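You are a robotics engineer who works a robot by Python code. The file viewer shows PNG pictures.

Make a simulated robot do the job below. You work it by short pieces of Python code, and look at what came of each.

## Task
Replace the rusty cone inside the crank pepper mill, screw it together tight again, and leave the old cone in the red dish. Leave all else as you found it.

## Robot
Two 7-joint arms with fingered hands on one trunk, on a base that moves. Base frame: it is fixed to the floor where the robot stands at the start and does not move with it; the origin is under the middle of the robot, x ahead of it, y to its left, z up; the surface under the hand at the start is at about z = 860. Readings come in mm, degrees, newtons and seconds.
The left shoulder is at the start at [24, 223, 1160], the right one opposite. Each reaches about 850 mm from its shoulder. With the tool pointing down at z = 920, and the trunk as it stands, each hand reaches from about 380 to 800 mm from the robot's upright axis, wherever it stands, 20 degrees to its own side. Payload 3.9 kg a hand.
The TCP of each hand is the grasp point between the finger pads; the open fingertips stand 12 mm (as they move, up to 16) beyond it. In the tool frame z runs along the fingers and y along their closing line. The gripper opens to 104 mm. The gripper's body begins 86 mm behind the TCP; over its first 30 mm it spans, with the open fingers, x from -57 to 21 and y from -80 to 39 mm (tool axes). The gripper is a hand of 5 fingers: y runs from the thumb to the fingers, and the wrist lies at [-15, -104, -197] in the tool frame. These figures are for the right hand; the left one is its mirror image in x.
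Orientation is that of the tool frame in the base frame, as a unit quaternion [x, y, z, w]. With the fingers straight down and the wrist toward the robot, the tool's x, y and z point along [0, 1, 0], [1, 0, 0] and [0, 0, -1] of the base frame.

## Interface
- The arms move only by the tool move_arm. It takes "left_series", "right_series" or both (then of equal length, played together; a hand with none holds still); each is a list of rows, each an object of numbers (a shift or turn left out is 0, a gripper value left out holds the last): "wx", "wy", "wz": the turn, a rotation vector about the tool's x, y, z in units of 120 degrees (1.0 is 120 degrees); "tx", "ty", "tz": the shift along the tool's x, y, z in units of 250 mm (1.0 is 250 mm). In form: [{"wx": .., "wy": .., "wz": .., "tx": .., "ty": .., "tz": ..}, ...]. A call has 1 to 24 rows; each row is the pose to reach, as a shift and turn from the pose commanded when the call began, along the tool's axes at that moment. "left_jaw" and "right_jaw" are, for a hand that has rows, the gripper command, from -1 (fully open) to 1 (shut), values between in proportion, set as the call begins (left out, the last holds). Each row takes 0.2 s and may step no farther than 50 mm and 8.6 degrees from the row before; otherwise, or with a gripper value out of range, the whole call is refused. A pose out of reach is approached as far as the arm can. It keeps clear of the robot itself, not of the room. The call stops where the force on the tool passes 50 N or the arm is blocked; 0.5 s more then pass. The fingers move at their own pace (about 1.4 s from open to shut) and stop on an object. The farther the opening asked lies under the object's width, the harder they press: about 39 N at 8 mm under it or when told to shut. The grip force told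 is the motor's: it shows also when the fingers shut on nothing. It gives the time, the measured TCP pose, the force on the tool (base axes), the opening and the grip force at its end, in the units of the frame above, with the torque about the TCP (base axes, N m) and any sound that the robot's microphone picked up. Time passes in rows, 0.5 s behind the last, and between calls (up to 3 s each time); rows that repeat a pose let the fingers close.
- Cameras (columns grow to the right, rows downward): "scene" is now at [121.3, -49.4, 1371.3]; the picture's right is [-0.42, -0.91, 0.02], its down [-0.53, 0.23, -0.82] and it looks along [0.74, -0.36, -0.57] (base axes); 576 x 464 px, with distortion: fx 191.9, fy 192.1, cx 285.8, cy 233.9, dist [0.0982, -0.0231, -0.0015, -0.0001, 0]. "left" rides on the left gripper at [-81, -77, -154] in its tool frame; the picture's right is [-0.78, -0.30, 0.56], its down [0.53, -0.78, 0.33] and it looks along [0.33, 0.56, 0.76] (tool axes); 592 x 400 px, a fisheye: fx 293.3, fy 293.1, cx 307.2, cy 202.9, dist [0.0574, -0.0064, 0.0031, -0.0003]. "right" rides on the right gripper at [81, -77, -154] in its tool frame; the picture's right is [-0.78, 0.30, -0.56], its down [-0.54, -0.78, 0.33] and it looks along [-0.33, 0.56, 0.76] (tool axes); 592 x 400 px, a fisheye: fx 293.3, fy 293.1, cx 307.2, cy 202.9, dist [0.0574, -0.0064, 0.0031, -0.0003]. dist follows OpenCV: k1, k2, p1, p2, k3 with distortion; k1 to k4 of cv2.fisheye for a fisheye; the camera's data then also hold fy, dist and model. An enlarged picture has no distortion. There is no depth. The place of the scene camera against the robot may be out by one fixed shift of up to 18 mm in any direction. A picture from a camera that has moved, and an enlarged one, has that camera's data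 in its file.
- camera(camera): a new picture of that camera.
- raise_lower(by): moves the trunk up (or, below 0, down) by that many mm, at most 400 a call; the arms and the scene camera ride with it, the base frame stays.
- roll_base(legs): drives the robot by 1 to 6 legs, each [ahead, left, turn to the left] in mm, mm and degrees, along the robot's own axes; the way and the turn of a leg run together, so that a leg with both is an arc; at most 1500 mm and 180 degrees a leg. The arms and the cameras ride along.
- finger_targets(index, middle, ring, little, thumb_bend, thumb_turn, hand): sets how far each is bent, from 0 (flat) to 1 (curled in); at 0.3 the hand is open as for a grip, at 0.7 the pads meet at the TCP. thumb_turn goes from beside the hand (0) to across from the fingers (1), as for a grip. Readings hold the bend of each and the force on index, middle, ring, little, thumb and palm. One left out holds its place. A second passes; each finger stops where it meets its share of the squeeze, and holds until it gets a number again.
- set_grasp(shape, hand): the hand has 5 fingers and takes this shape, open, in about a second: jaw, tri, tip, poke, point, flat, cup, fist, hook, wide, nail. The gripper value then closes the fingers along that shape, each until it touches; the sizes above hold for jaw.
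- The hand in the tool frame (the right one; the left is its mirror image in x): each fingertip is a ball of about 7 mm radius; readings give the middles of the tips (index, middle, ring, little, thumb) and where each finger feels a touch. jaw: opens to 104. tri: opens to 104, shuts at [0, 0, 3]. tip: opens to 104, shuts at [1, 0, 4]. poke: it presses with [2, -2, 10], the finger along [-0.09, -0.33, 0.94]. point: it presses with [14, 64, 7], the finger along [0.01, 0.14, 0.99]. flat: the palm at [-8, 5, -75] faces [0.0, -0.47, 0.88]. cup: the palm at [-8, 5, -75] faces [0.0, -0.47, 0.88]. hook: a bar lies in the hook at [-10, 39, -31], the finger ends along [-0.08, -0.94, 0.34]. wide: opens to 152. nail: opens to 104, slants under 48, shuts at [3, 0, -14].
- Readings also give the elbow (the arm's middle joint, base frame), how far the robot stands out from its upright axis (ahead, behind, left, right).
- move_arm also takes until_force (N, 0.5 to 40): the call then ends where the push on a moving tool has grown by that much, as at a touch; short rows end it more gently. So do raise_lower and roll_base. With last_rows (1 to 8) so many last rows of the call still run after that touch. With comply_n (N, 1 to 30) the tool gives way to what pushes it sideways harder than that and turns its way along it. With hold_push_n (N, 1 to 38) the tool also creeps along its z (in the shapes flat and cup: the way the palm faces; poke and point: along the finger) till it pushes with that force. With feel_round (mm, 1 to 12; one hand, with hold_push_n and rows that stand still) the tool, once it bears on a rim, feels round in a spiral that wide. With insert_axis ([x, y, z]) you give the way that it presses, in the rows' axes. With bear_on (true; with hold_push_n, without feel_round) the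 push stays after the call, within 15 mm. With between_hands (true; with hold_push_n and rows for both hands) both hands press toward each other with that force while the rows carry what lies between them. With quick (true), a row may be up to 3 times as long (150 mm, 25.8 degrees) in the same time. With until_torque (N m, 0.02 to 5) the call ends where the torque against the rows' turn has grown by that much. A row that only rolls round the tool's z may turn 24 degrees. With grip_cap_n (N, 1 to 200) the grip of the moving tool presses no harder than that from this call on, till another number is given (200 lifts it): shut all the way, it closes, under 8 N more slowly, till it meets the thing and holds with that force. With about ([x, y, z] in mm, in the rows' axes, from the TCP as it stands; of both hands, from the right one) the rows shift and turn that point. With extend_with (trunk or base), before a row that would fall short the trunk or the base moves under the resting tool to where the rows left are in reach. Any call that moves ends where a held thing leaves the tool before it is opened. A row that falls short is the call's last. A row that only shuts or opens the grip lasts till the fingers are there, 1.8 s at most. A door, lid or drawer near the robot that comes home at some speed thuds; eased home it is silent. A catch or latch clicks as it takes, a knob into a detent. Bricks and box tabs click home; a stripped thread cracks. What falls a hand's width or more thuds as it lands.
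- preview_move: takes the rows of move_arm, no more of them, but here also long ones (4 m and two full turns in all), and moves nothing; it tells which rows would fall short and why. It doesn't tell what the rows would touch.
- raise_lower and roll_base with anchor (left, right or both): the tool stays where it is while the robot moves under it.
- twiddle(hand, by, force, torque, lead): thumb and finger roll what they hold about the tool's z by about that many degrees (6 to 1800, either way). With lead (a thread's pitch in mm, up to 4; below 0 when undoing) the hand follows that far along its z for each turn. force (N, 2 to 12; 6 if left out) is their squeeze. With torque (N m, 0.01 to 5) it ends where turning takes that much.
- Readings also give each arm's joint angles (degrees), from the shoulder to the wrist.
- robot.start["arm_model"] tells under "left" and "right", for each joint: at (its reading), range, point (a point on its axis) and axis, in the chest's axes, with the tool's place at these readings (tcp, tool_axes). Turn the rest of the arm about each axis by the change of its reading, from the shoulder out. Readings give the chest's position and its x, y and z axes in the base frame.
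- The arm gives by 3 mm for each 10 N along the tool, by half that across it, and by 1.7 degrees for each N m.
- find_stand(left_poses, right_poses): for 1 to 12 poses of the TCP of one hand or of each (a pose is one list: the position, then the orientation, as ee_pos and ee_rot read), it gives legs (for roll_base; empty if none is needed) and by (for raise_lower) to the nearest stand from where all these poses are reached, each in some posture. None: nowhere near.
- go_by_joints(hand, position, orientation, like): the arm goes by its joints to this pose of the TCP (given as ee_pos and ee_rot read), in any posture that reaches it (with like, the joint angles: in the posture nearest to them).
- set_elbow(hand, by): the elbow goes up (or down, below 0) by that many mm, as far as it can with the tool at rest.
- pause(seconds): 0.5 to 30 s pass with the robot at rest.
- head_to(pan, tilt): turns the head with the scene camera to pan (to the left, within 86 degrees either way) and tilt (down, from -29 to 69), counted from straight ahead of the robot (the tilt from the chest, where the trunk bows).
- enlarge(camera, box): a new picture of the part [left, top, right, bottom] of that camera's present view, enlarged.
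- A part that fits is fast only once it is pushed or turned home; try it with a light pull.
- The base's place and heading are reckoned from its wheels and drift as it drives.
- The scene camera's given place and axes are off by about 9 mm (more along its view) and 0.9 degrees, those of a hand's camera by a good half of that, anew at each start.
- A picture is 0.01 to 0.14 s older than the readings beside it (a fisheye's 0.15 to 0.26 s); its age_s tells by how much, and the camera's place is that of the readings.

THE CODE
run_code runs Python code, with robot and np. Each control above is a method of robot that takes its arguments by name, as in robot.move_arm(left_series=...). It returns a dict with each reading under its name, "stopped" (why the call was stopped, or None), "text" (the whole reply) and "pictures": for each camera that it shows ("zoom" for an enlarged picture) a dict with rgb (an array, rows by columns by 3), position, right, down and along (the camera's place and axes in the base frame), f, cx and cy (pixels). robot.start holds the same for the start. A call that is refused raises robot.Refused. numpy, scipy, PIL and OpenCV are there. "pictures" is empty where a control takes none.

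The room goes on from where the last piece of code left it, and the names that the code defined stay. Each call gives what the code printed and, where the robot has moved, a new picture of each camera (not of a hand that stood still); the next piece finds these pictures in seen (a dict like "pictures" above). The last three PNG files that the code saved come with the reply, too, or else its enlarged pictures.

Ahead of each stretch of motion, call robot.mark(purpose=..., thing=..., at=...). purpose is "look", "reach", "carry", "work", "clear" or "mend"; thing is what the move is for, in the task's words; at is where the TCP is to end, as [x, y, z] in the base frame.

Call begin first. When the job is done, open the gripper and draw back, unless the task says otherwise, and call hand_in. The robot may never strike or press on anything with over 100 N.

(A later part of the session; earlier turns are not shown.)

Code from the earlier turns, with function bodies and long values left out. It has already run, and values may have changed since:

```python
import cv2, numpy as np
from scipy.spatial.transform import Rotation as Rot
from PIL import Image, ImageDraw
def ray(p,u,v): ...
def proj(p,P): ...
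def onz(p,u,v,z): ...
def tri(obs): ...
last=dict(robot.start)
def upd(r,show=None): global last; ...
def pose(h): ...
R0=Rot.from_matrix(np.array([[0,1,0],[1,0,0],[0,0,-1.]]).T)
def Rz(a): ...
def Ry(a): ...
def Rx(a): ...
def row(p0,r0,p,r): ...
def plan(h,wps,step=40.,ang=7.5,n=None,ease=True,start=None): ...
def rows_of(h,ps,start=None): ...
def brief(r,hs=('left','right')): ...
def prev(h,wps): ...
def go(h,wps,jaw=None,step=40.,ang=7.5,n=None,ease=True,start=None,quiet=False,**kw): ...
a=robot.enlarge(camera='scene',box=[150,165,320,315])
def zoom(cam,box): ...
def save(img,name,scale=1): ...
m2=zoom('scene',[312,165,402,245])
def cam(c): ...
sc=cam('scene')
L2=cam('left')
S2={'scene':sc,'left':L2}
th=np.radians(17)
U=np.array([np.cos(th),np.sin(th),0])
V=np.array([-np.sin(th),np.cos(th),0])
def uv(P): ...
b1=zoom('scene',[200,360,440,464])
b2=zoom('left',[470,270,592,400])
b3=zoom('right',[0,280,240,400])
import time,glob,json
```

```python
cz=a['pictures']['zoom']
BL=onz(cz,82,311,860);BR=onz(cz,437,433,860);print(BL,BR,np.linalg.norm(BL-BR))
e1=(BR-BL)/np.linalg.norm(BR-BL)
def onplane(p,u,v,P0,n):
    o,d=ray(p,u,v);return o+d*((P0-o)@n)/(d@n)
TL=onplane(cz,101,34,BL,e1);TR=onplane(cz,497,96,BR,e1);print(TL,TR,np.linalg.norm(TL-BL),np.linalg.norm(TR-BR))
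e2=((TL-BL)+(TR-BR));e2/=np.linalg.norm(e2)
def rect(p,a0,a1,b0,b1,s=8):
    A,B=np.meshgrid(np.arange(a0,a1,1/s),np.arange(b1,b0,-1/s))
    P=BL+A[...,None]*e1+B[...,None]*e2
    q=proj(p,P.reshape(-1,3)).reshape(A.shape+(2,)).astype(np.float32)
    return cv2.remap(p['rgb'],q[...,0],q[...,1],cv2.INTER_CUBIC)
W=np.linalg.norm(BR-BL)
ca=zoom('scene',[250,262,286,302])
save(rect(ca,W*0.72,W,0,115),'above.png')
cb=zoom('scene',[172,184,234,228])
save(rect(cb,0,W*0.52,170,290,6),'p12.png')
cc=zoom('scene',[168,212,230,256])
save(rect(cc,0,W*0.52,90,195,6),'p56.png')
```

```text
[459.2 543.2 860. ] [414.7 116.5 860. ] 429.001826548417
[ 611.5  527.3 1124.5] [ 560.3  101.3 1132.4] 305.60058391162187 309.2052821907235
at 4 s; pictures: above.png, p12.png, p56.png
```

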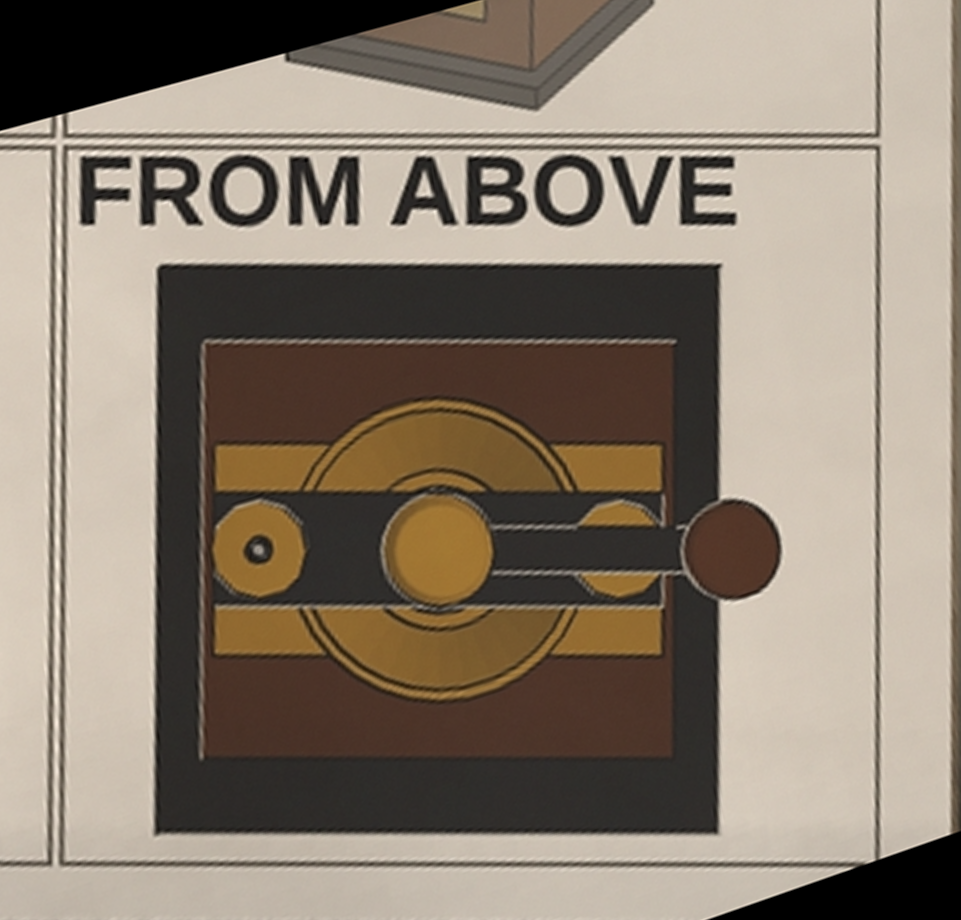

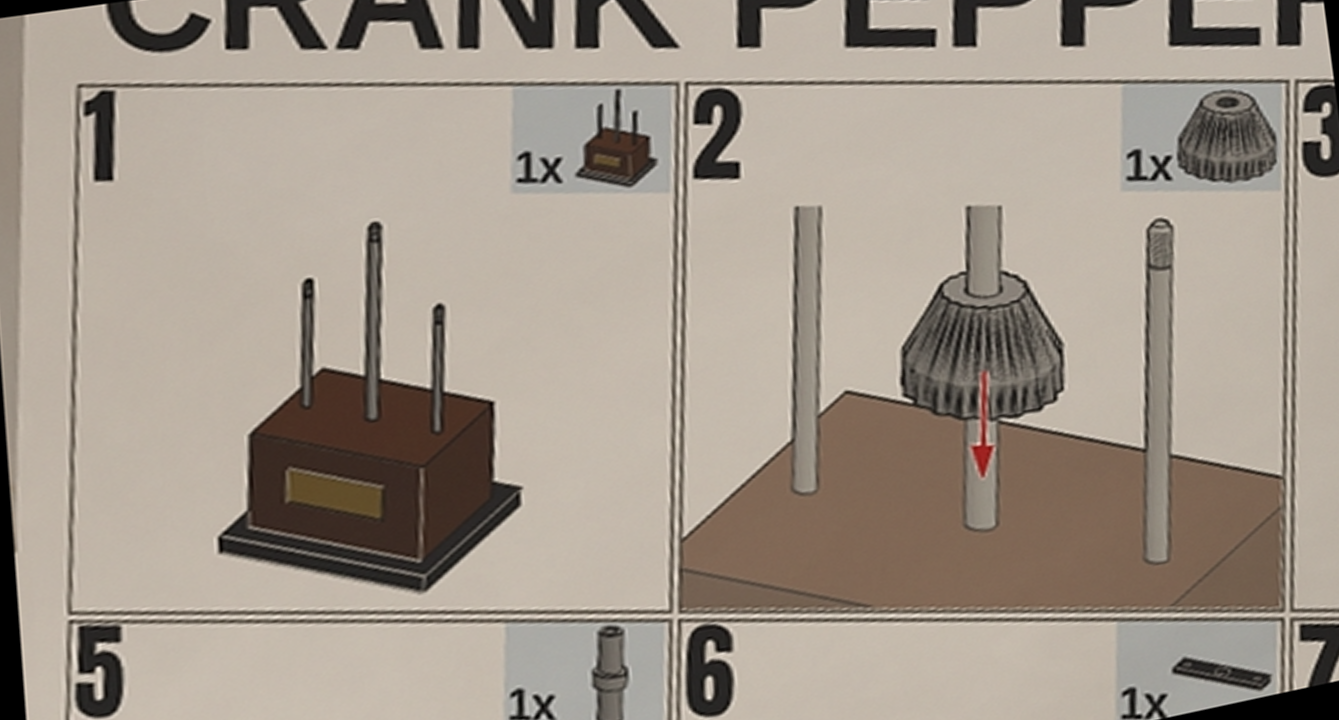

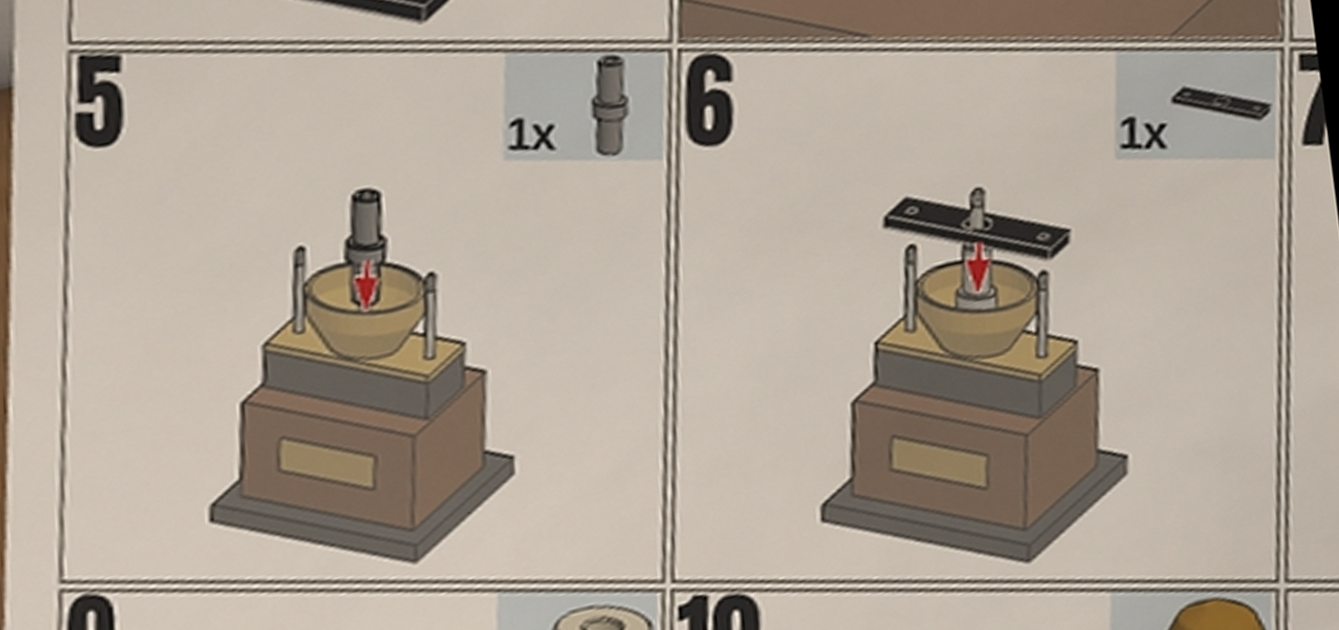

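```python
from scipy.optimize import least_squares
# mill frame: a = toward the back, b = to the left, h = up from the table
names=['x','y','yaw','k','hp','hb','hr','hpl','hbr0','hbr1','hn','hcap','hk','harm']
x0=np.array([820,-35,-5,1,12,72,96,99,140,148,161,210,205,172.])
def mp(q,a,b,h,z0=860):
    c,s=np.cos(np.radians(q['yaw'])),np.sin(np.radians(q['yaw']));k=q['k']
    return np.array([q['x']+k*(c*a-s*b),q['y']+k*(s*a+c*b),z0+h])
def pts(q):
    return [ (mp(q,-70,70,0),(212,784)),(mp(q,-70,-70,0),(654,875)),(mp(q,-70,70,q['hp']),(212,765)),(mp(q,-70,-70,q['hp']),(657,853)),(mp(q,70,-70,q['hp']),(683,622)),
      (mp(q,-52,58.5,q['hp']),(260,732)),(mp(q,-52,-58.5,q['hp']),(627,804)),(mp(q,-52,58.5,q['hb']),(283,578)),(mp(q,-52,-58.5,q['hb']),(670,645)),
      (mp(q,-26.2,55.6,q['hb']),(306,537)),(mp(q,-26.2,-55.6,q['hb']),(671,598)),(mp(q,-26.2,55.6,q['hr']),(315,470)),(mp(q,-26.2,-55.6,q['hr']),(688,531)),
      (mp(q,-26.2,55.6,q['hpl']),(316,456)),(mp(q,-26.2,-55.6,q['hpl']),(691,518)),(mp(q,26.2,55.6,q['hpl']),(344,385)),(mp(q,26.2,-55.6,q['hpl']),(699,438)),
      (mp(q,0,45,q['hpl']),(366,426)),(mp(q,0,-45,q['hpl']),(658,472)),
      (mp(q,-14,55.8,q['hbr0']),(340,331)),(mp(q,-14,-55.8,q['hbr0']),(724,388)),(mp(q,-14,55.8,q['hbr1']),(343,311)),(mp(q,-14,-55.8,q['hbr1']),(727,367)),
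      (mp(q,0,45,q['hn']),(393,254)),(mp(q,0,-45,q['hn']),(703,296)),(mp(q,0,0,q['hcap']),(578,108)),(mp(q,0,-73,q['hk']),(847,166)),(mp(q,0,-73,q['harm']),(819,266))]
def res(x):
    q=dict(zip(names,x));L=pts(q)
    return (proj(m2,[p for p,_ in L])-(np.array([u for _,u in L])+0.5)/2+0.5).ravel()
f=least_squares(res,x0);Q=dict(zip(names,f.x));print({k:round(v,2) for k,v in Q.items()});print(np.round(f.fun.reshape(-1,2),1).T)
print(uv(mp(Q,0,0,0)))
n=np.array([np.cos(np.radians(Q['yaw'])),np.sin(np.radians(Q['yaw'])),0])
for nm,(u,v,r) in dict(capbot=(568,186,14),capshoulder=(572,150,14),spbot=(562,214,12),hubbot=(550,268,13),bowlrim=(520,393,37.5),collartop=(526,366,12.5),nutbotL=(389,303,12),nutbotR=(697,347,12)).items():
    P=onplane(m2,u/2,v/2,mp(Q,-r,0,0),n);print(nm,P[2]-860)
```

```text
{'x': np.float64(844.79), 'y': np.float64(-36.65), 'yaw': np.float64(-5.09), 'k': np.float64(1.09), 'hp': np.float64(10.05), 'hb': np.float64(79.52), 'hr': np.float64(106.46), 'hpl': np.float64(110.94), 'hbr0': np.float64(152.56), 'hbr1': np.float64(159.84), 'hn': np.float64(175.5), 'hcap': np.float64(231.44), 'hk': np.float64(223.4), 'harm': np.float64(190.76)}
[[-1.4 -0.9  0.2  1.1 -1.5 -1.3 -1.3 -0.2  1.2 -0.2 -2.2  0.7 -1.   1.1 -0.8  0.1 -1.3 -0.7 -0.4  0.8 -0.3  0.9  1.1  0.8  0.7  2.7  1.1  0.1]
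 [-0.3 -0.2 -1.8 -0.4 -4.2  2.5  3.1 -0.9  0.4 -0.3  0.5 -0.1 -0.1  1.2  0.6 -1.1 -0.5 -0.6 -0.4  0.2 -0.1  0.3  0.2  0.   0.3  0.6  0.3  0. ]]
[ 797. -282.  860.]
capbot 212.3989341084025
capshoulder 223.96688368823675
spbot 202.19283550540763
hubbot 184.27377276542825
bowlrim 152.95906467597865
collartop 148.95611444172698
nutbotL 163.93580349446108
nutbotR 164.00950284810892
at 4 s; pictures: none, as the robot has not moved
```

```python
pb=[(b1,107,459),(b1,140,424),(b1,180,400),(b1,228,391),(b1,278,401),(b1,315,426),(b1,344,459),(b2,185,243),(b2,177,315),(b2,195,385),(b2,243,480),(b2,322,590),(b3,375,84),(b3,402,120),(b3,410,165),(b3,385,240),(b3,345,305),(b3,265,385),(b3,30,507),(b3,0,505),(b3,100,125),(b3,20,165),(b3,170,90)]
for z in (100,200,250,300):
    P=np.array([onz(p,u,v,z) for p,u,v in pb]);print(z,[(int(np.degrees(np.arctan2(p[1],p[0]))),int(np.hypot(p[0],p[1]))) for p in P])
def q4(R): return [float(x) for x in R.as_quat()]
for yaw in (-5,20,40):
    ps=[[835,-35,z]+q4(Rz(yaw)*R0) for z in (1110,1075,960)]
    r=robot.find_stand(right_poses=ps);print(yaw,r['text'])
AM=robot.start['arm_model']
def fk(h,q):
    m=AM[h];R=Rot.identity();t=np.zeros(3);pts=[]
    for i in range(7):
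        p=np.array(m['point'][i]);ax=np.array(m['axis'][i]);ax=ax/np.linalg.norm(ax)
        pts.append(R.apply(p)+t)
        Ri=Rot.from_rotvec(ax*np.radians(q[i]-m['at'][i]))
        t=R.apply(p-Ri.apply(p))+t;R=R*Ri
    return R.apply(m['tcp'])+t,R*Rot.from_matrix(np.array(m['tool_axes']).T),np.array(pts)
def chest(r=None):
    r=r or last
    return np.array(r['chest position'],float),Rot.from_matrix(np.array(r['chest axes']).T)
cp,cR=chest()
p,R,pts=fk('left',last['left_joint angles']);print(cR.apply(p)+cp,last['left_ee_pos'],cR.apply(pts)+cp)
p,R,pts=fk('right',[0,0,0,2,0,0,0]);print(pts,np.linalg.norm(pts[5]-pts[1]))
for e in (2,10,20,30,45,60):
    p,R,pts=fk('right',[0,0,0,e,0,0,0]);print(e,np.linalg.norm(pts[5]-pts[1]))
```

```text
100 [(60, 261), (45, 261), (29, 262), (10, 267), (-9, 277), (-23, 282), (-34, 285), (62, 251), (82, 257), (97, 262), (116, 271), (133, 288), (-13, 261), (-39, 260), (-63, 270), (-92, 282), (-112, 304), (-134, 322), (-173, 347), (-178, 342), (76, 282), (90, 307), (59, 277)]
200 [(58, 248), (44, 249), (28, 251), (10, 256), (-8, 264), (-21, 268), (-33, 269), (61, 264), (78, 267), (92, 266), (109, 266), (126, 271), (-14, 271), (-37, 269), (-58, 273), (-86, 272), (-106, 280), (-128, 285), (-170, 290), (-176, 283), (69, 254), (84, 269), (52, 259)]
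250 [(57, 241), (44, 243), (28, 246), (10, 250), (-7, 258), (-21, 261), (-32, 261), (60, 271), (76, 272), (89, 269), (105, 265), (122, 265), (-15, 276), (-36, 274), (-56, 275), (-82, 268), (-102, 270), (-124, 267), (-168, 261), (-174, 254), (64, 242), (80, 251), (48, 251)]
300 [(56, 234), (43, 237), (28, 240), (10, 244), (-7, 251), (-20, 254), (-31, 253), (60, 278), (75, 277), (87, 272), (102, 265), (117, 260), (-15, 281), (-35, 279), (-54, 277), (-79, 265), (-98, 261), (-120, 251), (-165, 234), (-171, 225), (60, 231), (76, 235), (44, 245)]
-5 legs: [[75.0, -150.0, 0.0], [0.0, 0.0, 60.0]]
by: 0.0
20 legs: [[75.0, -150.0, 0.0], [0.0, 0.0, 60.0]]
by: 0.0
40 legs: [[75.0, -150.0, 0.0], [0.0, 0.0, 60.0]]
by: 0.0
[ 275.2  430.8 1050.5] [276.2, 430.0, 1051.3] [[  21.5  154.9 1159.5]
 [  21.5  224.5 1159.5]
 [ -22.5  311.4 1172.4]
 [-107.7  522.1 1208.8]
 [ -13.3  498.2 1225.7]
 [ 171.4  410.6 1247.6]
 [ 202.6  421.6 1203.7]]
[[  38.6 -152.9    0.7]
 [  38.6 -222.4    0.7]
 [  38.7 -222.5  -97.6]
 [  58.9 -222.6 -326.9]
 [  42.4 -222.6 -424.4]
 [  49.9 -222.7 -629.9]
 [  51.8 -222.8 -684.9]] 630.7093957318501
2 630.7093957318501
10 631.1971078213629
20 627.4903881409462
30 619.0158821367075
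45 597.5161872649609
60 565.813207756987
at 4 s; pictures: scene
```

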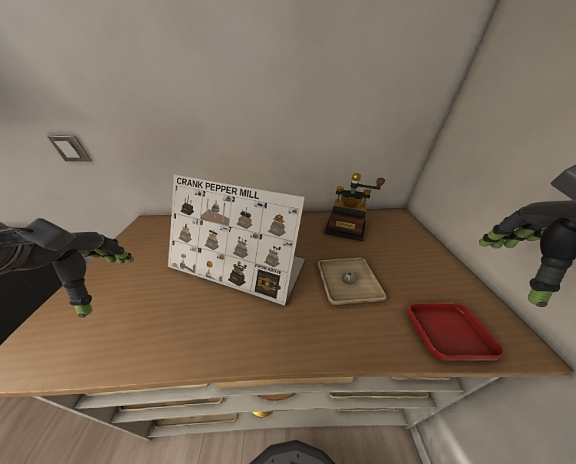

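```python
def T2B(u,v,z): return u*U+v*V+np.array([0,0,z])
def ori(yaw,tilt=0,pitch=0):
    # yaw about up; tilt: index side up (wrist to the right); pitch: wrist down/back
    return Rz(yaw)*Rx(tilt)*Ry(-pitch)*R0
print(ori(0,25).as_matrix())
_A=AM['right'];_pt=np.array(_A['point']);_ax=np.array([np.array(a)/np.linalg.norm(a) for a in _A['axis']]);_at=np.array(_A['at']);_rg=np.array(_A['range'])
def rod(ax,a):
    K=np.array([[0,-ax[2],ax[1]],[ax[2],0,-ax[0]],[-ax[1],ax[0],0]]);return np.eye(3)+np.sin(a)*K+(1-np.cos(a))*K@K
def fkf(q):
    R=np.eye(3);t=np.zeros(3);pts=[]
    for i in range(7):
        pts.append(R@_pt[i]+t);Ri=rod(_ax[i],np.radians(q[i]-_at[i]));t=R@(_pt[i]-Ri@_pt[i])+t;R=R@Ri
    return R@np.array(_A['tcp'])+t,R@np.array(_A['tool_axes']).T,np.array(pts)
def ik(P,R,cp,cR,q0):
    Pl=cR.inv().apply(P-cp);Rl=(cR.inv()*R).as_matrix()
    def f(q):
        p,M,_=fkf(q);return np.r_[p-Pl,100*(M-Rl).ravel(),0.003*(q-q0)]
    s=least_squares(f,np.clip(q0,_rg[:,0]+1,_rg[:,1]-1),bounds=(_rg[:,0],_rg[:,1]))
    return s.x,np.linalg.norm(s.fun[:12]),cR.apply(fkf(s.x)[2])+cp
cp0,cR0=chest(robot.start)
tests={'cap-5':([835,-35,1110],ori(-5)),'cap30':([835,-35,1080],ori(30)),'cap60':([835,-35,1080],ori(60)),'cap-35':([835,-35,1080],ori(-35)),'conelow':([835,-35,945],ori(-5,25)),'conehi':([835,-35,1110],ori(-5,25)),
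 'lay1':(T2B(520,-400,875),ori(-5,25)),'lay2':(T2B(780,-500,875),ori(17)),'lay3':(T2B(520,-500,875),ori(-5)),'tray':([540,-48,875],ori(-5,25)),'dish':([449,-276,880],ori(-30,25)),'dish2':([449,-276,880],ori(-40,0))}
for (u,v,hd) in [(15,-40,45),(15,-60,55)]:
    B=T2B(u,v,0);cp=B+Rz(hd).apply(cp0);cR=Rz(hd)*cR0;print('stand',B,hd,'shoulder',uv(cR.apply(_pt[1])+cp))
    for n,(P,R) in tests.items():
        q,e,pts=ik(np.array(P,float),R,cp,cR,np.array([60,70,-30,80,50,-70,50.]));print('  ',n,round(e,1),q,'elbow',uv(pts[3]),'wrist',uv(pts[5]))
```

```text
[[ 0.   1.   0. ]
 [ 0.9  0.   0.4]
 [ 0.4  0.  -0.9]]
stand [ 26.  -33.9   0. ] 45 shoulder [ 140. -225. 1159.]
   cap-5 0.0 [ 86.6  52.4 -43.2  59.8  35.7 -95.3  38.4] elbow [ 444. -348. 1151.] wrist [ 686. -252. 1307.]
   cap30 0.0 [ 79.9  57.4 -36.5  58.4  55.9 -83.6   3.3] elbow [ 430. -376. 1133.] wrist [ 690. -316. 1277.]
   cap60 0.0 [ 87.2  51.6 -31.4  37.8  65.1 -88.  -37.6] elbow [ 445. -347. 1155.] wrist [ 722. -360. 1277.]
   cap-35 0.0 [  87.5   45.3  -47.6   51.7   23.3 -104.2   64.3] elbow [ 457. -309. 1150.] wrist [ 712. -205. 1277.]
   conelow 0.0 [ 46.5  66.4 -29.8  74.2  55.2 -58.9  57.7] elbow [ 376. -436. 1070.] wrist [ 655. -328. 1117.]
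   conehi 0.0 [ 72.3  62.7 -29.7  69.9  52.9 -81.7  49.7] elbow [ 411. -406. 1120.] wrist [ 655. -328. 1282.]
   lay1 0.0 [  76.3  121.4 -104.9  119.5   46.3  -22.7   86.5] elbow [ 144. -551. 1198.] wrist [ 387. -451. 1047.]
   lay2 0.0 [ 51.9  65.1 -23.8  33.4  68.  -55.2 -16.6] elbow [ 385. -427. 1078.] wrist [ 676. -515. 1072.]
   lay3 0.0 [ 58.3 119.4 -89.8 112.7  50.3 -35.1  74.3] elbow [ 174. -542. 1240.] wrist [ 417. -475. 1072.]
   tray 0.0 [ 38.7  96.3 -67.8 139.5  19.1 -59.2 131.4] elbow [ 290. -517. 1178.] wrist [ 369. -255. 1047.]
   dish 18.8 [  52.1  138.7 -119.8  144.   -30.3  -33.2  172. ] elbow [  85. -514. 1305.] wrist [ 208. -418. 1045.]
   dish2 32.2 [ 134.3  140.1 -127.6  144.    34.5 -115.    83.3] elbow [  92. -503.  990.] wrist [ 330. -340. 1085.]
stand [ 31.9 -53.    0. ] 55 shoulder [ 170. -221. 1159.]
   cap-5 0.0 [ 78.4  67.1 -36.5  70.7  38.7 -99.6  42.2] elbow [ 462. -370. 1140.] wrist [ 686. -252. 1307.]
   cap30 0.0 [ 67.6  73.9 -29.9  69.3  62.  -83.6   9.5] elbow [ 440. -406. 1132.] wrist [ 690. -316. 1277.]
   cap60 0.0 [ 73.7  68.6 -25.3  53.3  72.4 -88.9 -29.7] elbow [ 456. -381. 1134.] wrist [ 722. -360. 1277.]
   cap-35 0.0 [  79.7   60.2  -41.    64.3   25.5 -110.4   67.1] elbow [ 478. -333. 1134.] wrist [ 712. -205. 1277.]
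   conelow 0.0 [ 42.6  89.8 -47.1  83.1  67.1 -44.1  73. ] elbow [ 388. -466. 1156.] wrist [ 655. -328. 1117.]
   conehi 0.0 [ 58.2  82.5 -26.2  79.1  63.7 -76.8  57.8] elbow [ 411. -444. 1145.] wrist [ 655. -328. 1282.]
   lay1 0.0 [  87.   138.5 -112.4  123.3   51.1  -26.    75.5] elbow [ 129. -546. 1175.] wrist [ 387. -451. 1047.]
   lay2 0.0 [ 35.2  89.9 -54.1  48.4 110.2 -37.2  -8.9] elbow [ 387. -467. 1151.] wrist [ 676. -515. 1072.]
   lay3 0.0 [  71.1  133.4 -102.8  116.8   48.7  -36.1   71.5] elbow [ 169. -541. 1233.] wrist [ 417. -475. 1072.]
   tray 2.5 [ 34.2 107.7 -73.9 144.   10.5 -56.9 147.3] elbow [ 336. -495. 1232.] wrist [ 373. -257. 1047.]
   dish 25.7 [  55.5  147.  -131.1  144.   -33.6  -33.1  172. ] elbow [ 115. -507. 1311.] wrist [ 223. -416. 1042.]
   dish2 44.7 [ -7.1 139.7 -74.  144.   25.5 -28.7 172. ] elbow [ 346. -371. 1392.] wrist [ 342. -363. 1089.]
at 4 s; pictures: none, as the robot has not moved
```

```python
print(prev('right',[([670,-115,1150],ori(0))]))
robot.mark(purpose='reach',thing='cap nut of the pepper mill',at=[670,-115,1150])
r=go('right',[([670,-115,1150],ori(0))])
print(uv(np.array(r['right_elbow'])),r['stands out'],r['chest position'])
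```

```text
every row is in reach
right fingertips at the last pose, as now bent (base frame): [[729.0, -110.0, 1147.0], [730.0, -127.0, 1146.0], [730.0, -144.0, 1150.0], [728.0, -159.0, 1169.0], [612.0, -116.0, 1148.0]]
t 7.1 stopped: None
right pos [673.9, -114.7, 1149.9] y [1.0, 0.0, -0.001] z [-0.001, 0.001, -1.0] F [-0.2, -0.8, 0.0] T [0.02, 0.0, 0.02] gap 103.6 grip 0.0 ff [0.0, 0.0, 0.1, 0.1, 0.1, 0.0]
   joints [99.6, 12.7, -59.3, 52.2, 53.2, -88.4, 32.0] elbow [347.2, -280.9, 1206.9]
[ 250. -370. 1207.] [749.0, 382.0, 596.0, 356.0] [-15.0, 2.0, 1159.7]
at 7 s; pictures: scene, right
```

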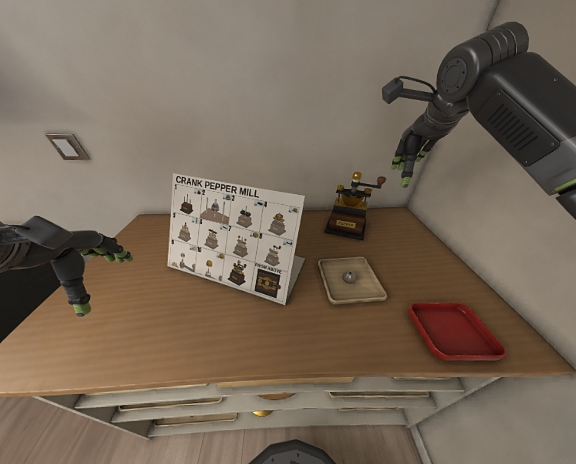

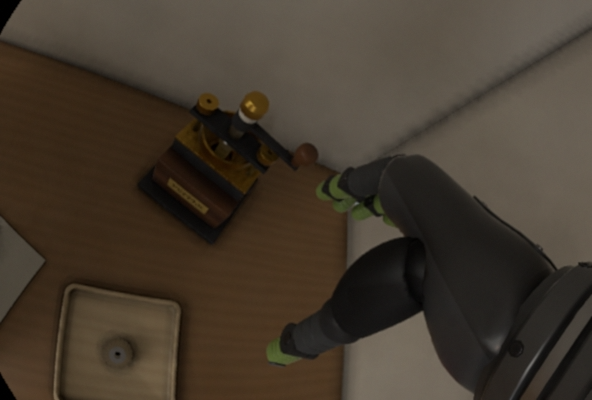

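```python
zA=zoom('right',[135,75,325,250])
robot.mark(purpose='reach',thing='pepper mill',at=[674,-115,1150])
r=upd(robot.roll_base(legs=[[12,4,50]],anchor='both'));print(r['text'])
r=upd(robot.head_to(pan=-60,tilt=32))
```

```text
time: 14.7
left_ee_pos: [282.2, 426.5, 1050.7]
left_ee_rot: [0.577, 0.817, -0.001, 0.001]
left_ft_force: [0.0, 0.4, 0.6]
left_wrist_torque: [0.02, -0.03, 0.0]
left_finger_gap: 103.7
left_grasp_force: 0.1
left_shape: jaw
left_bend: [0.3, 0.3, 0.3, 0.3, 0.3, 0.97]
left_finger forces: [0.0, 0.0, 0.1, 0.0, 0.1, 0.0]
left_fingertips: [[-7.0, 57.3, 3.0], [11.2, 58.1, 3.5], [27.0, 60.4, -0.9], [43.6, 57.1, -19.8], [0.5, -59.4, 1.8]]
left_joint angles: [82.1, 32.2, -59.9, 106.6, 64.4, -86.5, 36.8]
left_elbow: [-80.4, 490.0, 1120.2]
right_ee_pos: [672.5, -122.7, 1150.1]
right_ee_rot: [0.709, 0.705, -0.002, -0.001]
right_ft_force: [0.2, -0.6, -0.1]
right_wrist_torque: [0.01, 0.0, 0.01]
right_finger_gap: 103.6
right_grasp_force: 0.1
right_shape: jaw
right_bend: [0.3, 0.3, 0.3, 0.3, 0.3, 0.97]
right_finger forces: [0.0, 0.0, 0.0, 0.0, 0.0, 0.0]
right_fingertips: [[5.6, 57.8, 2.7], [-10.7, 59.9, 3.6], [-29.0, 59.3, 0.3], [-43.5, 57.1, -18.9], [-0.4, -58.8, 2.0]]
right_joint angles: [86.5, 96.0, -48.2, 104.5, 68.1, -102.5, 48.3]
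right_elbow: [430.5, -349.1, 1176.8]
trunk travel left (down, up): [-278.0, 114.0]
robot x, y, heading: [11.0, 9.6, 49.4]
stands out: [577.0, 380.0, 456.0, 671.0]
chest position: [0.1, -5.0, 1163.2]
chest axes: [[0.6493, 0.7589, -0.0487], [-0.7598, 0.6502, 0.0017], [0.0329, 0.0359, 0.9988]]
head pan, tilt: [15.0, 35.9]
at 17 s; pictures: scene, right, left, 039_zoom.png
```

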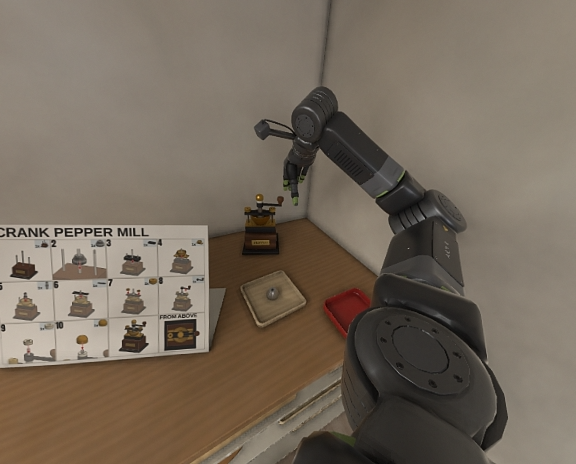

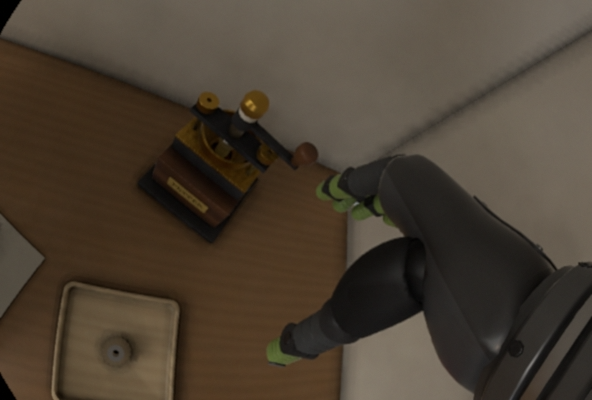

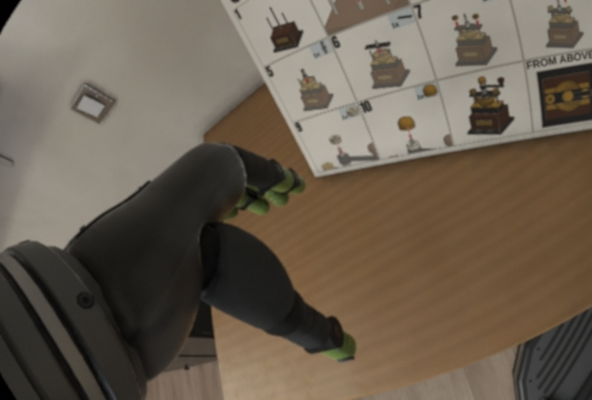

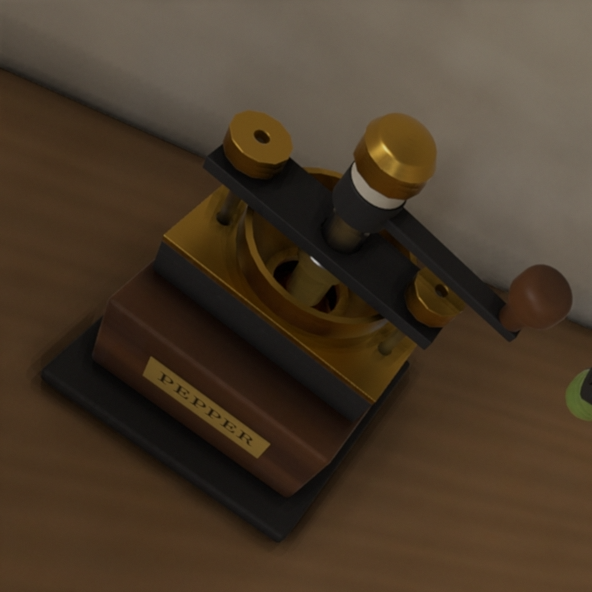

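```python
zB=zoom('right',[135,75,325,250]);poseB=pose('right')
sB=zoom('scene',[222,185,312,265])
fjaw=zoom('right',[250,140,450,380])
robot.mark(purpose='reach',thing='cap nut of the pepper mill',at=[672,-123,1150])
r=upd(robot.set_grasp(shape='tip',hand='right'));print(r['text'])
def enh(img,g=0.65): return (255*(np.asarray(img)/255.)**g).astype(np.uint8)
save(enh(zB['rgb']),'zB.png',2);save(enh(sB['rgb'],0.8),'sB.png',2)
```

```text
time: 17.5
left_ee_pos: [282.1, 426.5, 1050.7]
left_ee_rot: [0.577, 0.817, -0.001, 0.001]
left_ft_force: [-0.2, -0.5, 0.2]
left_wrist_torque: [0.03, -0.03, 0.03]
left_finger_gap: 103.7
left_grasp_force: 0.1
left_shape: jaw
left_bend: [0.3, 0.3, 0.3, 0.3, 0.3, 0.97]
left_finger forces: [0.0, 0.0, 0.1, 0.0, 0.0, 0.0]
left_fingertips: [[-7.0, 57.3, 3.0], [11.2, 58.1, 3.5], [27.0, 60.4, -0.9], [43.6, 57.1, -19.8], [0.5, -59.4, 1.8]]
left_joint angles: [82.0, 32.3, -59.9, 106.6, 64.4, -86.5, 36.8]
left_elbow: [-80.4, 490.0, 1120.2]
right_ee_pos: [672.3, -122.9, 1150.3]
right_ee_rot: [0.709, 0.705, -0.002, -0.001]
right_ft_force: [-0.9, -0.5, 0.0]
right_wrist_torque: [-0.01, -0.02, -0.03]
right_finger_gap: 103.2
right_grasp_force: 0.0
right_shape: tip
right_bend: [0.31, 0.92, 0.93, 0.92, 0.3, 0.97]
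right_finger forces: [0.0, 0.0, 0.1, 0.0, 0.0, 0.0]
right_fingertips: [[-0.4, 57.8, 2.7], [-9.2, -4.0, -45.6], [-24.4, -7.0, -52.1], [-36.6, -9.4, -55.9], [-0.4, -58.8, 2.0]]
right_joint angles: [86.5, 96.0, -48.2, 104.5, 68.1, -102.5, 48.3]
right_elbow: [430.5, -349.1, 1176.8]
trunk travel left (down, up): [-278.0, 114.0]
robot x, y, heading: [11.0, 9.6, 49.4]
stands out: [577.0, 380.0, 456.0, 647.0]
chest position: [-0.0, -5.0, 1163.2]
chest axes: [[0.6495, 0.7588, -0.0486], [-0.7597, 0.6503, 0.0017], [0.0329, 0.0358, 0.9988]]
head pan, tilt: [-60.1, 32.0]
at 17 s; pictures: scene, zB.png, sB.png
```

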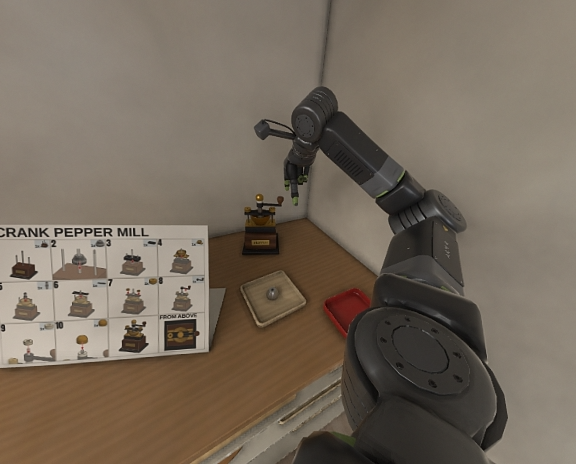

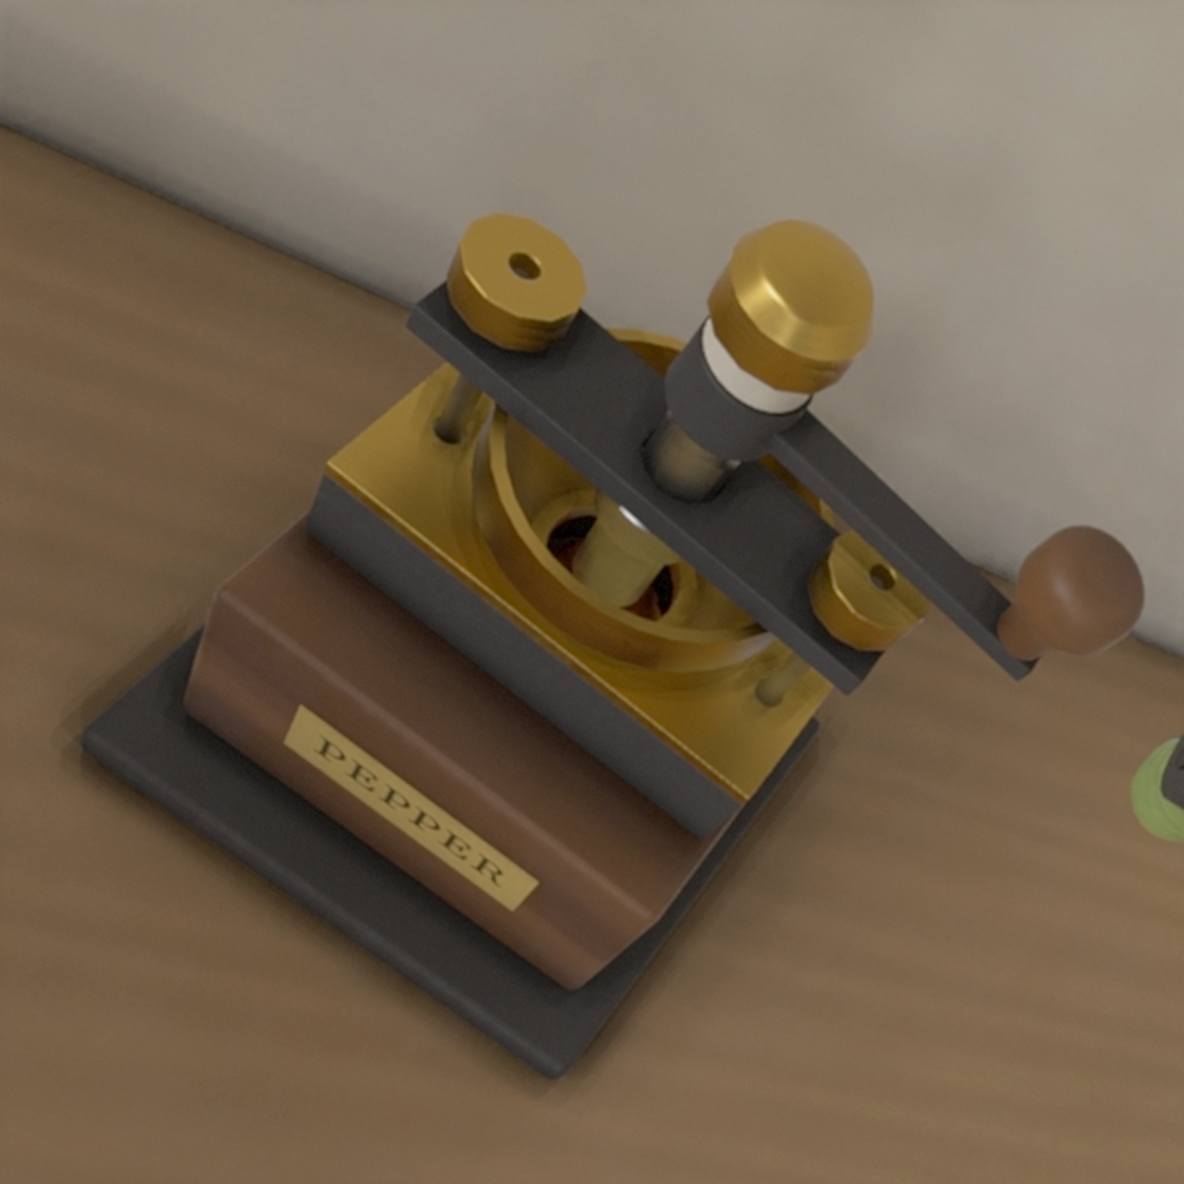

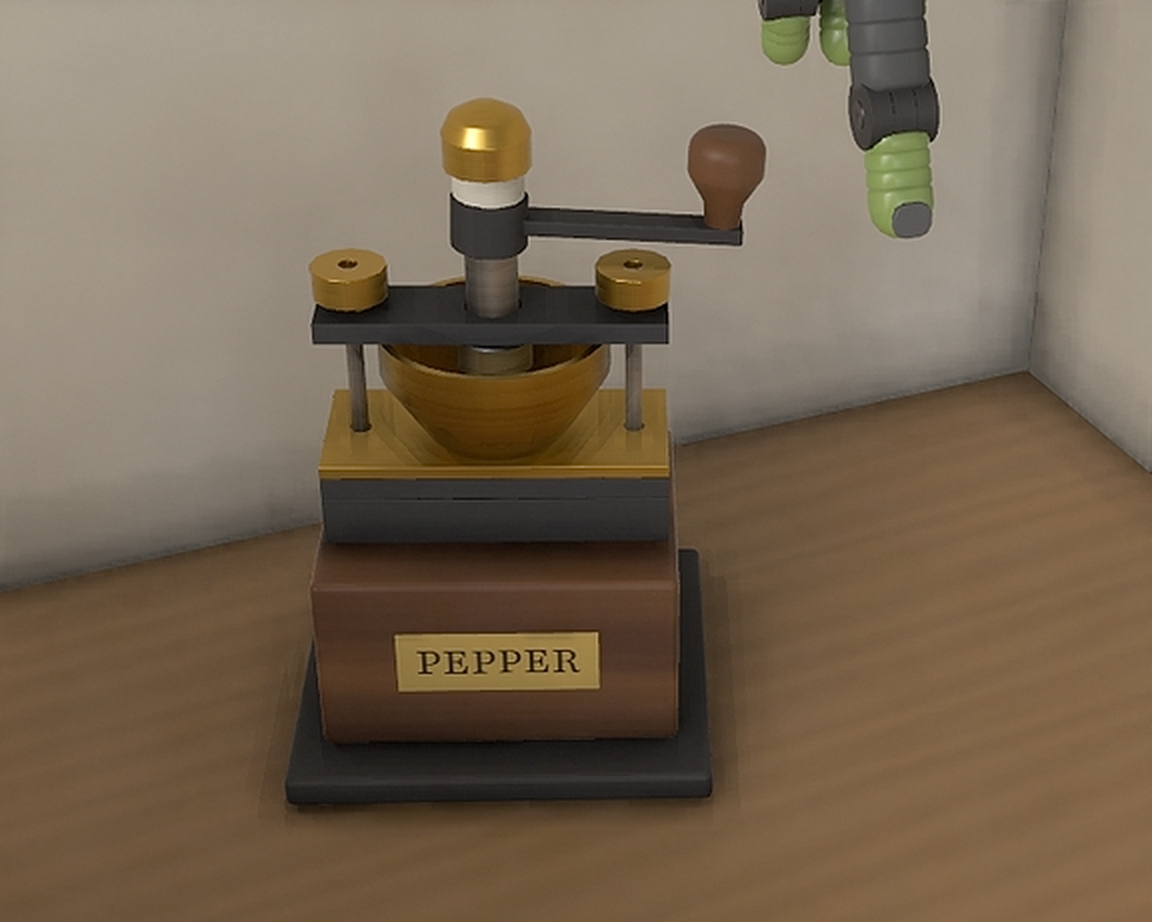

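```python
def hz(cam_,box,h='right'):
    p=zoom(cam_,box);p=dict(p);p['cam']=cam_;p['ee']=pose(h);return p
zB=dict(zB,cam='right',ee=poseB);sB=dict(sB,cam='scene')
CAL={'right':np.zeros(6),'scene':np.zeros(6)}
def cal(p,c=None):
    c=CAL[p['cam']] if c is None else c
    M=np.array([p['right'],p['down'],p['along']],float)
    dR=Rot.from_rotvec(np.radians(c[3:6])).as_matrix()
    q=dict(p);q['position']=np.array(p['position'])+c[:3]@M
    M2=dR.T@M;q['right'],q['down'],q['along']=M2
    return q
P0=dict(x=835,y=-45,yaw=-5,z0=860,P=74,hp=10,Ba=55,Bb=62,hb=76,Ra=28,Rb=59,hr=102,hpl=106,s=47,Ga=15,Gb=59,hg0=147,hg1=154,hn=169,lw=35,l0=30,l1=55)
def M_(q,a,b,h):
    c,s=np.cos(np.radians(q['yaw'])),np.sin(np.radians(q['yaw']))
    return np.array([q['x']+c*a-s*b,q['y']+s*a+c*b,q['z0']+h])
def feat(q):
    F={}
    for nm,sa,sb in(('FL',-1,1),('FR',-1,-1),('BL',1,1),('BR',1,-1)):
        F['p0'+nm]=M_(q,sa*q['P'],sb*q['P'],0);F['p1'+nm]=M_(q,sa*q['P'],sb*q['P'],q['hp'])
        F['b0'+nm]=M_(q,sa*q['Ba'],sb*q['Bb'],q['hp']);F['b1'+nm]=M_(q,sa*q['Ba'],sb*q['Bb'],q['hb'])
        F['r0'+nm]=M_(q,sa*q['Ra'],sb*q['Rb'],q['hb']);F['r1'+nm]=M_(q,sa*q['Ra'],sb*q['Rb'],q['hr']);F['h1'+nm]=M_(q,sa*q['Ra'],sb*q['Rb'],q['hpl'])
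        F['g0'+nm]=M_(q,sa*q['Ga'],sb*q['Gb'],q['hg0']);F['g1'+nm]=M_(q,sa*q['Ga'],sb*q['Gb'],q['hg1'])
    for nm,sb in(('L',1),('R',-1)):
        F['n'+nm]=M_(q,0,sb*q['s'],q['hn']);F['hh'+nm]=M_(q,0,sb*q['s'],q['hpl'])
        F['l0'+nm]=M_(q,-q['Ba']-0.3,sb*q['lw'],q['l0']);F['l1'+nm]=M_(q,-q['Ba']-0.3,sb*q['lw'],q['l1'])
    return F
OBS=[]
OBS.append((zB,2,dict(p1FL=(82,735),p1FR=(557,1068),p0FR=(557,1081),p1BR=(819,725),b0FL=(183,708),b0FR=(574,992),b1FL=(216,594),b1FR=(654,923),r0FL=(305,527),r0FR=(704,839),h1FL=(328,464),h1FR=(748,797),
   g0FL=(406,325),g1FL=(415,307),g0FR=(848,695),g1FR=(861,680),nL=(525,265),nR=(882,576),l0L=(283,742),l1L=(301,705),l0R=(513,911),l1R=(539,883))))
OBS.append((sB,2,dict(p0FL=(286,804),p0FR=(713,797),p1FL=(286,785),p1FR=(713,778),p1BR=(698,549),b0FL=(324,744),b0FR=(678,737),b1FL=(312,589),b1FR=(680,584),r0FL=(325,543),r0FR=(667,541),r1FL=(320,479),r1FR=(669,477),h1FL=(319,466),h1FR=(669,464),h1BL=(335,390),h1BR=(666,390),
   g0FL=(313,344),g1FL=(312,324),g0FR=(668,343),g1FR=(669,323),nL=(347,264),nR=(633,264),hhL=(360,428),hhR=(634,427),l1L=(395,634),l1R=(599,632),l0L=(399,692),l0R=(600,688))))
def fit(OBS,zprior=(860,4),verbose=True):
    global Q
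    keys=list(P0);n=len(keys)
    def res(x):
        q=dict(zip(keys,x[:n]));F=feat(q);C={'right':x[n:n+6],'scene':x[n+6:n+12]};out=[]
        for i,(p,s,ob) in enumerate(OBS):
            c=C[p['cam']]+x[n+12+6*i:n+18+6*i]
            w=np.array([0.35 if k[0] in 'pb' else 1 for k in ob])[:,None]
            out.append((w*(proj(cal(p,c),[F[k] for k in ob])-((np.array(list(ob.values()))+0.5)/s-0.5))/0.7).ravel())
        pr=[x[n:n+3]/3,x[n+3:n+6]/0.35,x[n+6:n+9]/8,x[n+9:n+12]/0.6,[(q['z0']-zprior[0])/zprior[1]],[(x[i]-P0[k])/50 for i,k in enumerate(keys)]]
        for i in range(len(OBS)): pr+= [x[n+12+6*i:n+15+6*i]/0.5,x[n+15+6*i:n+18+6*i]/0.12]
        return np.concatenate(out+pr)
    x=np.r_[[P0[k] for k in keys],np.zeros(12+6*len(OBS))]
    f=least_squares(res,x,loss='soft_l1',f_scale=2);Q=dict(zip(keys,map(float,f.x[:n])));CAL['right']=f.x[n:n+6];CAL['scene']=f.x[n+6:n+12]
    sd=np.sqrt(np.diag(np.linalg.inv(f.jac.T@f.jac)))
    if verbose:
        print({k:(round(v,1),round(float(s),1)) for (k,v),s in zip(Q.items(),sd)});print({k:np.round(v,2).tolist() for k,v in CAL.items()})
        j=0
        for i,(p,s,ob) in enumerate(OBS):
            e=f.fun[j:j+2*len(ob)].reshape(-1,2)*0.7;j+=2*len(ob);print(p['cam'],'rms',round(float(np.sqrt((e**2).mean())),2),[k for k,v in zip(ob,e) if np.abs(v).max()>1.6],np.round(f.x[n+12+6*i:n+18+6*i],2).tolist())
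    return f
f=fit(OBS)
```

```text
{'x': (831.7, 4.5), 'y': (-42.9, 3.3), 'yaw': (-6.8, 0.3), 'z0': (859.3, 3.7), 'P': (74.7, 0.8), 'hp': (9.5, 1.5), 'Ba': (54.9, 0.8), 'Bb': (62.8, 0.8), 'hb': (78.8, 1.4), 'Ra': (27.3, 0.5), 'Rb': (60.2, 0.6), 'hr': (105.0, 1.5), 'hpl': (109.6, 1.5), 's': (48.4, 0.5), 'Ga': (14.3, 0.7), 'Gb': (60.1, 0.6), 'hg0': (151.0, 1.8), 'hg1': (158.3, 1.9), 'hn': (174.1, 1.9), 'lw': (35.4, 0.4), 'l0': (34.0, 1.4), 'l1': (58.5, 1.4)}
{'right': [0.72, -0.08, -1.1, 0.25, -0.03, 0.08], 'scene': [-1.67, 3.87, 5.32, 0.06, -0.03, 0.39]}
right rms 0.49 [] [0.02, -0.0, -0.03, 0.03, -0.0, 0.01]
scene rms 0.35 [] [-0.01, 0.01, 0.02, 0.0, -0.0, 0.01]
at 17 s; pictures: none, as the robot has not moved
```

```python
def J(gap): return float(np.clip(1-gap/52.,-1,1))
print(prev('right',[([832,-43,1135],ori(8)),([832,-43,1078],ori(8))]))
robot.mark(purpose='reach',thing='cap nut of the pepper mill',at=[832,-43,1135])
r=go('right',[([832,-43,1135],ori(8))],jaw=J(52),step=35)
print(r['right_fingertips'],r['chest position'])
zC=hz('right',[170,150,420,400]);sC=hz('scene',[222,160,312,265])
save(enh(zC['rgb']),'zC.png',2);save(enh(sC['rgb'],0.8),'sC.png',2)
```

```text
every row is in reach
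right fingertips at the last pose, as now bent (base frame): [[887.0, -34.0, 1075.0], [827.0, -51.0, 1124.0], [827.0, -68.0, 1130.0], [826.0, -80.0, 1134.0], [772.0, -50.0, 1076.0]]
t 20.2 stopped: None
right pos [830.6, -39.4, 1135.5] y [0.99, 0.14, -0.003] z [-0.003, -0.003, -1.0] F [0.4, 0.5, -0.8] T [0.03, 0.0, 0.0] gap 50.4 grip 0.0 ff [0.0, 0.0, 0.0, 0.0, 0.1, 0.0]
   joints [90.8, 67.0, -47.3, 61.2, 50.1, -91.1, 22.6] elbow [510.2, -201.5, 1169.0]
[[-0.2, 33.9, 4.7], [-9.3, -3.8, -46.8], [-25.1, -6.9, -54.5], [-35.9, -7.8, -62.1], [-0.1, -34.0, 3.0]] [1.7, -3.5, 1162.3]
at 20 s; pictures: scene, right, zC.png, sC.png
```

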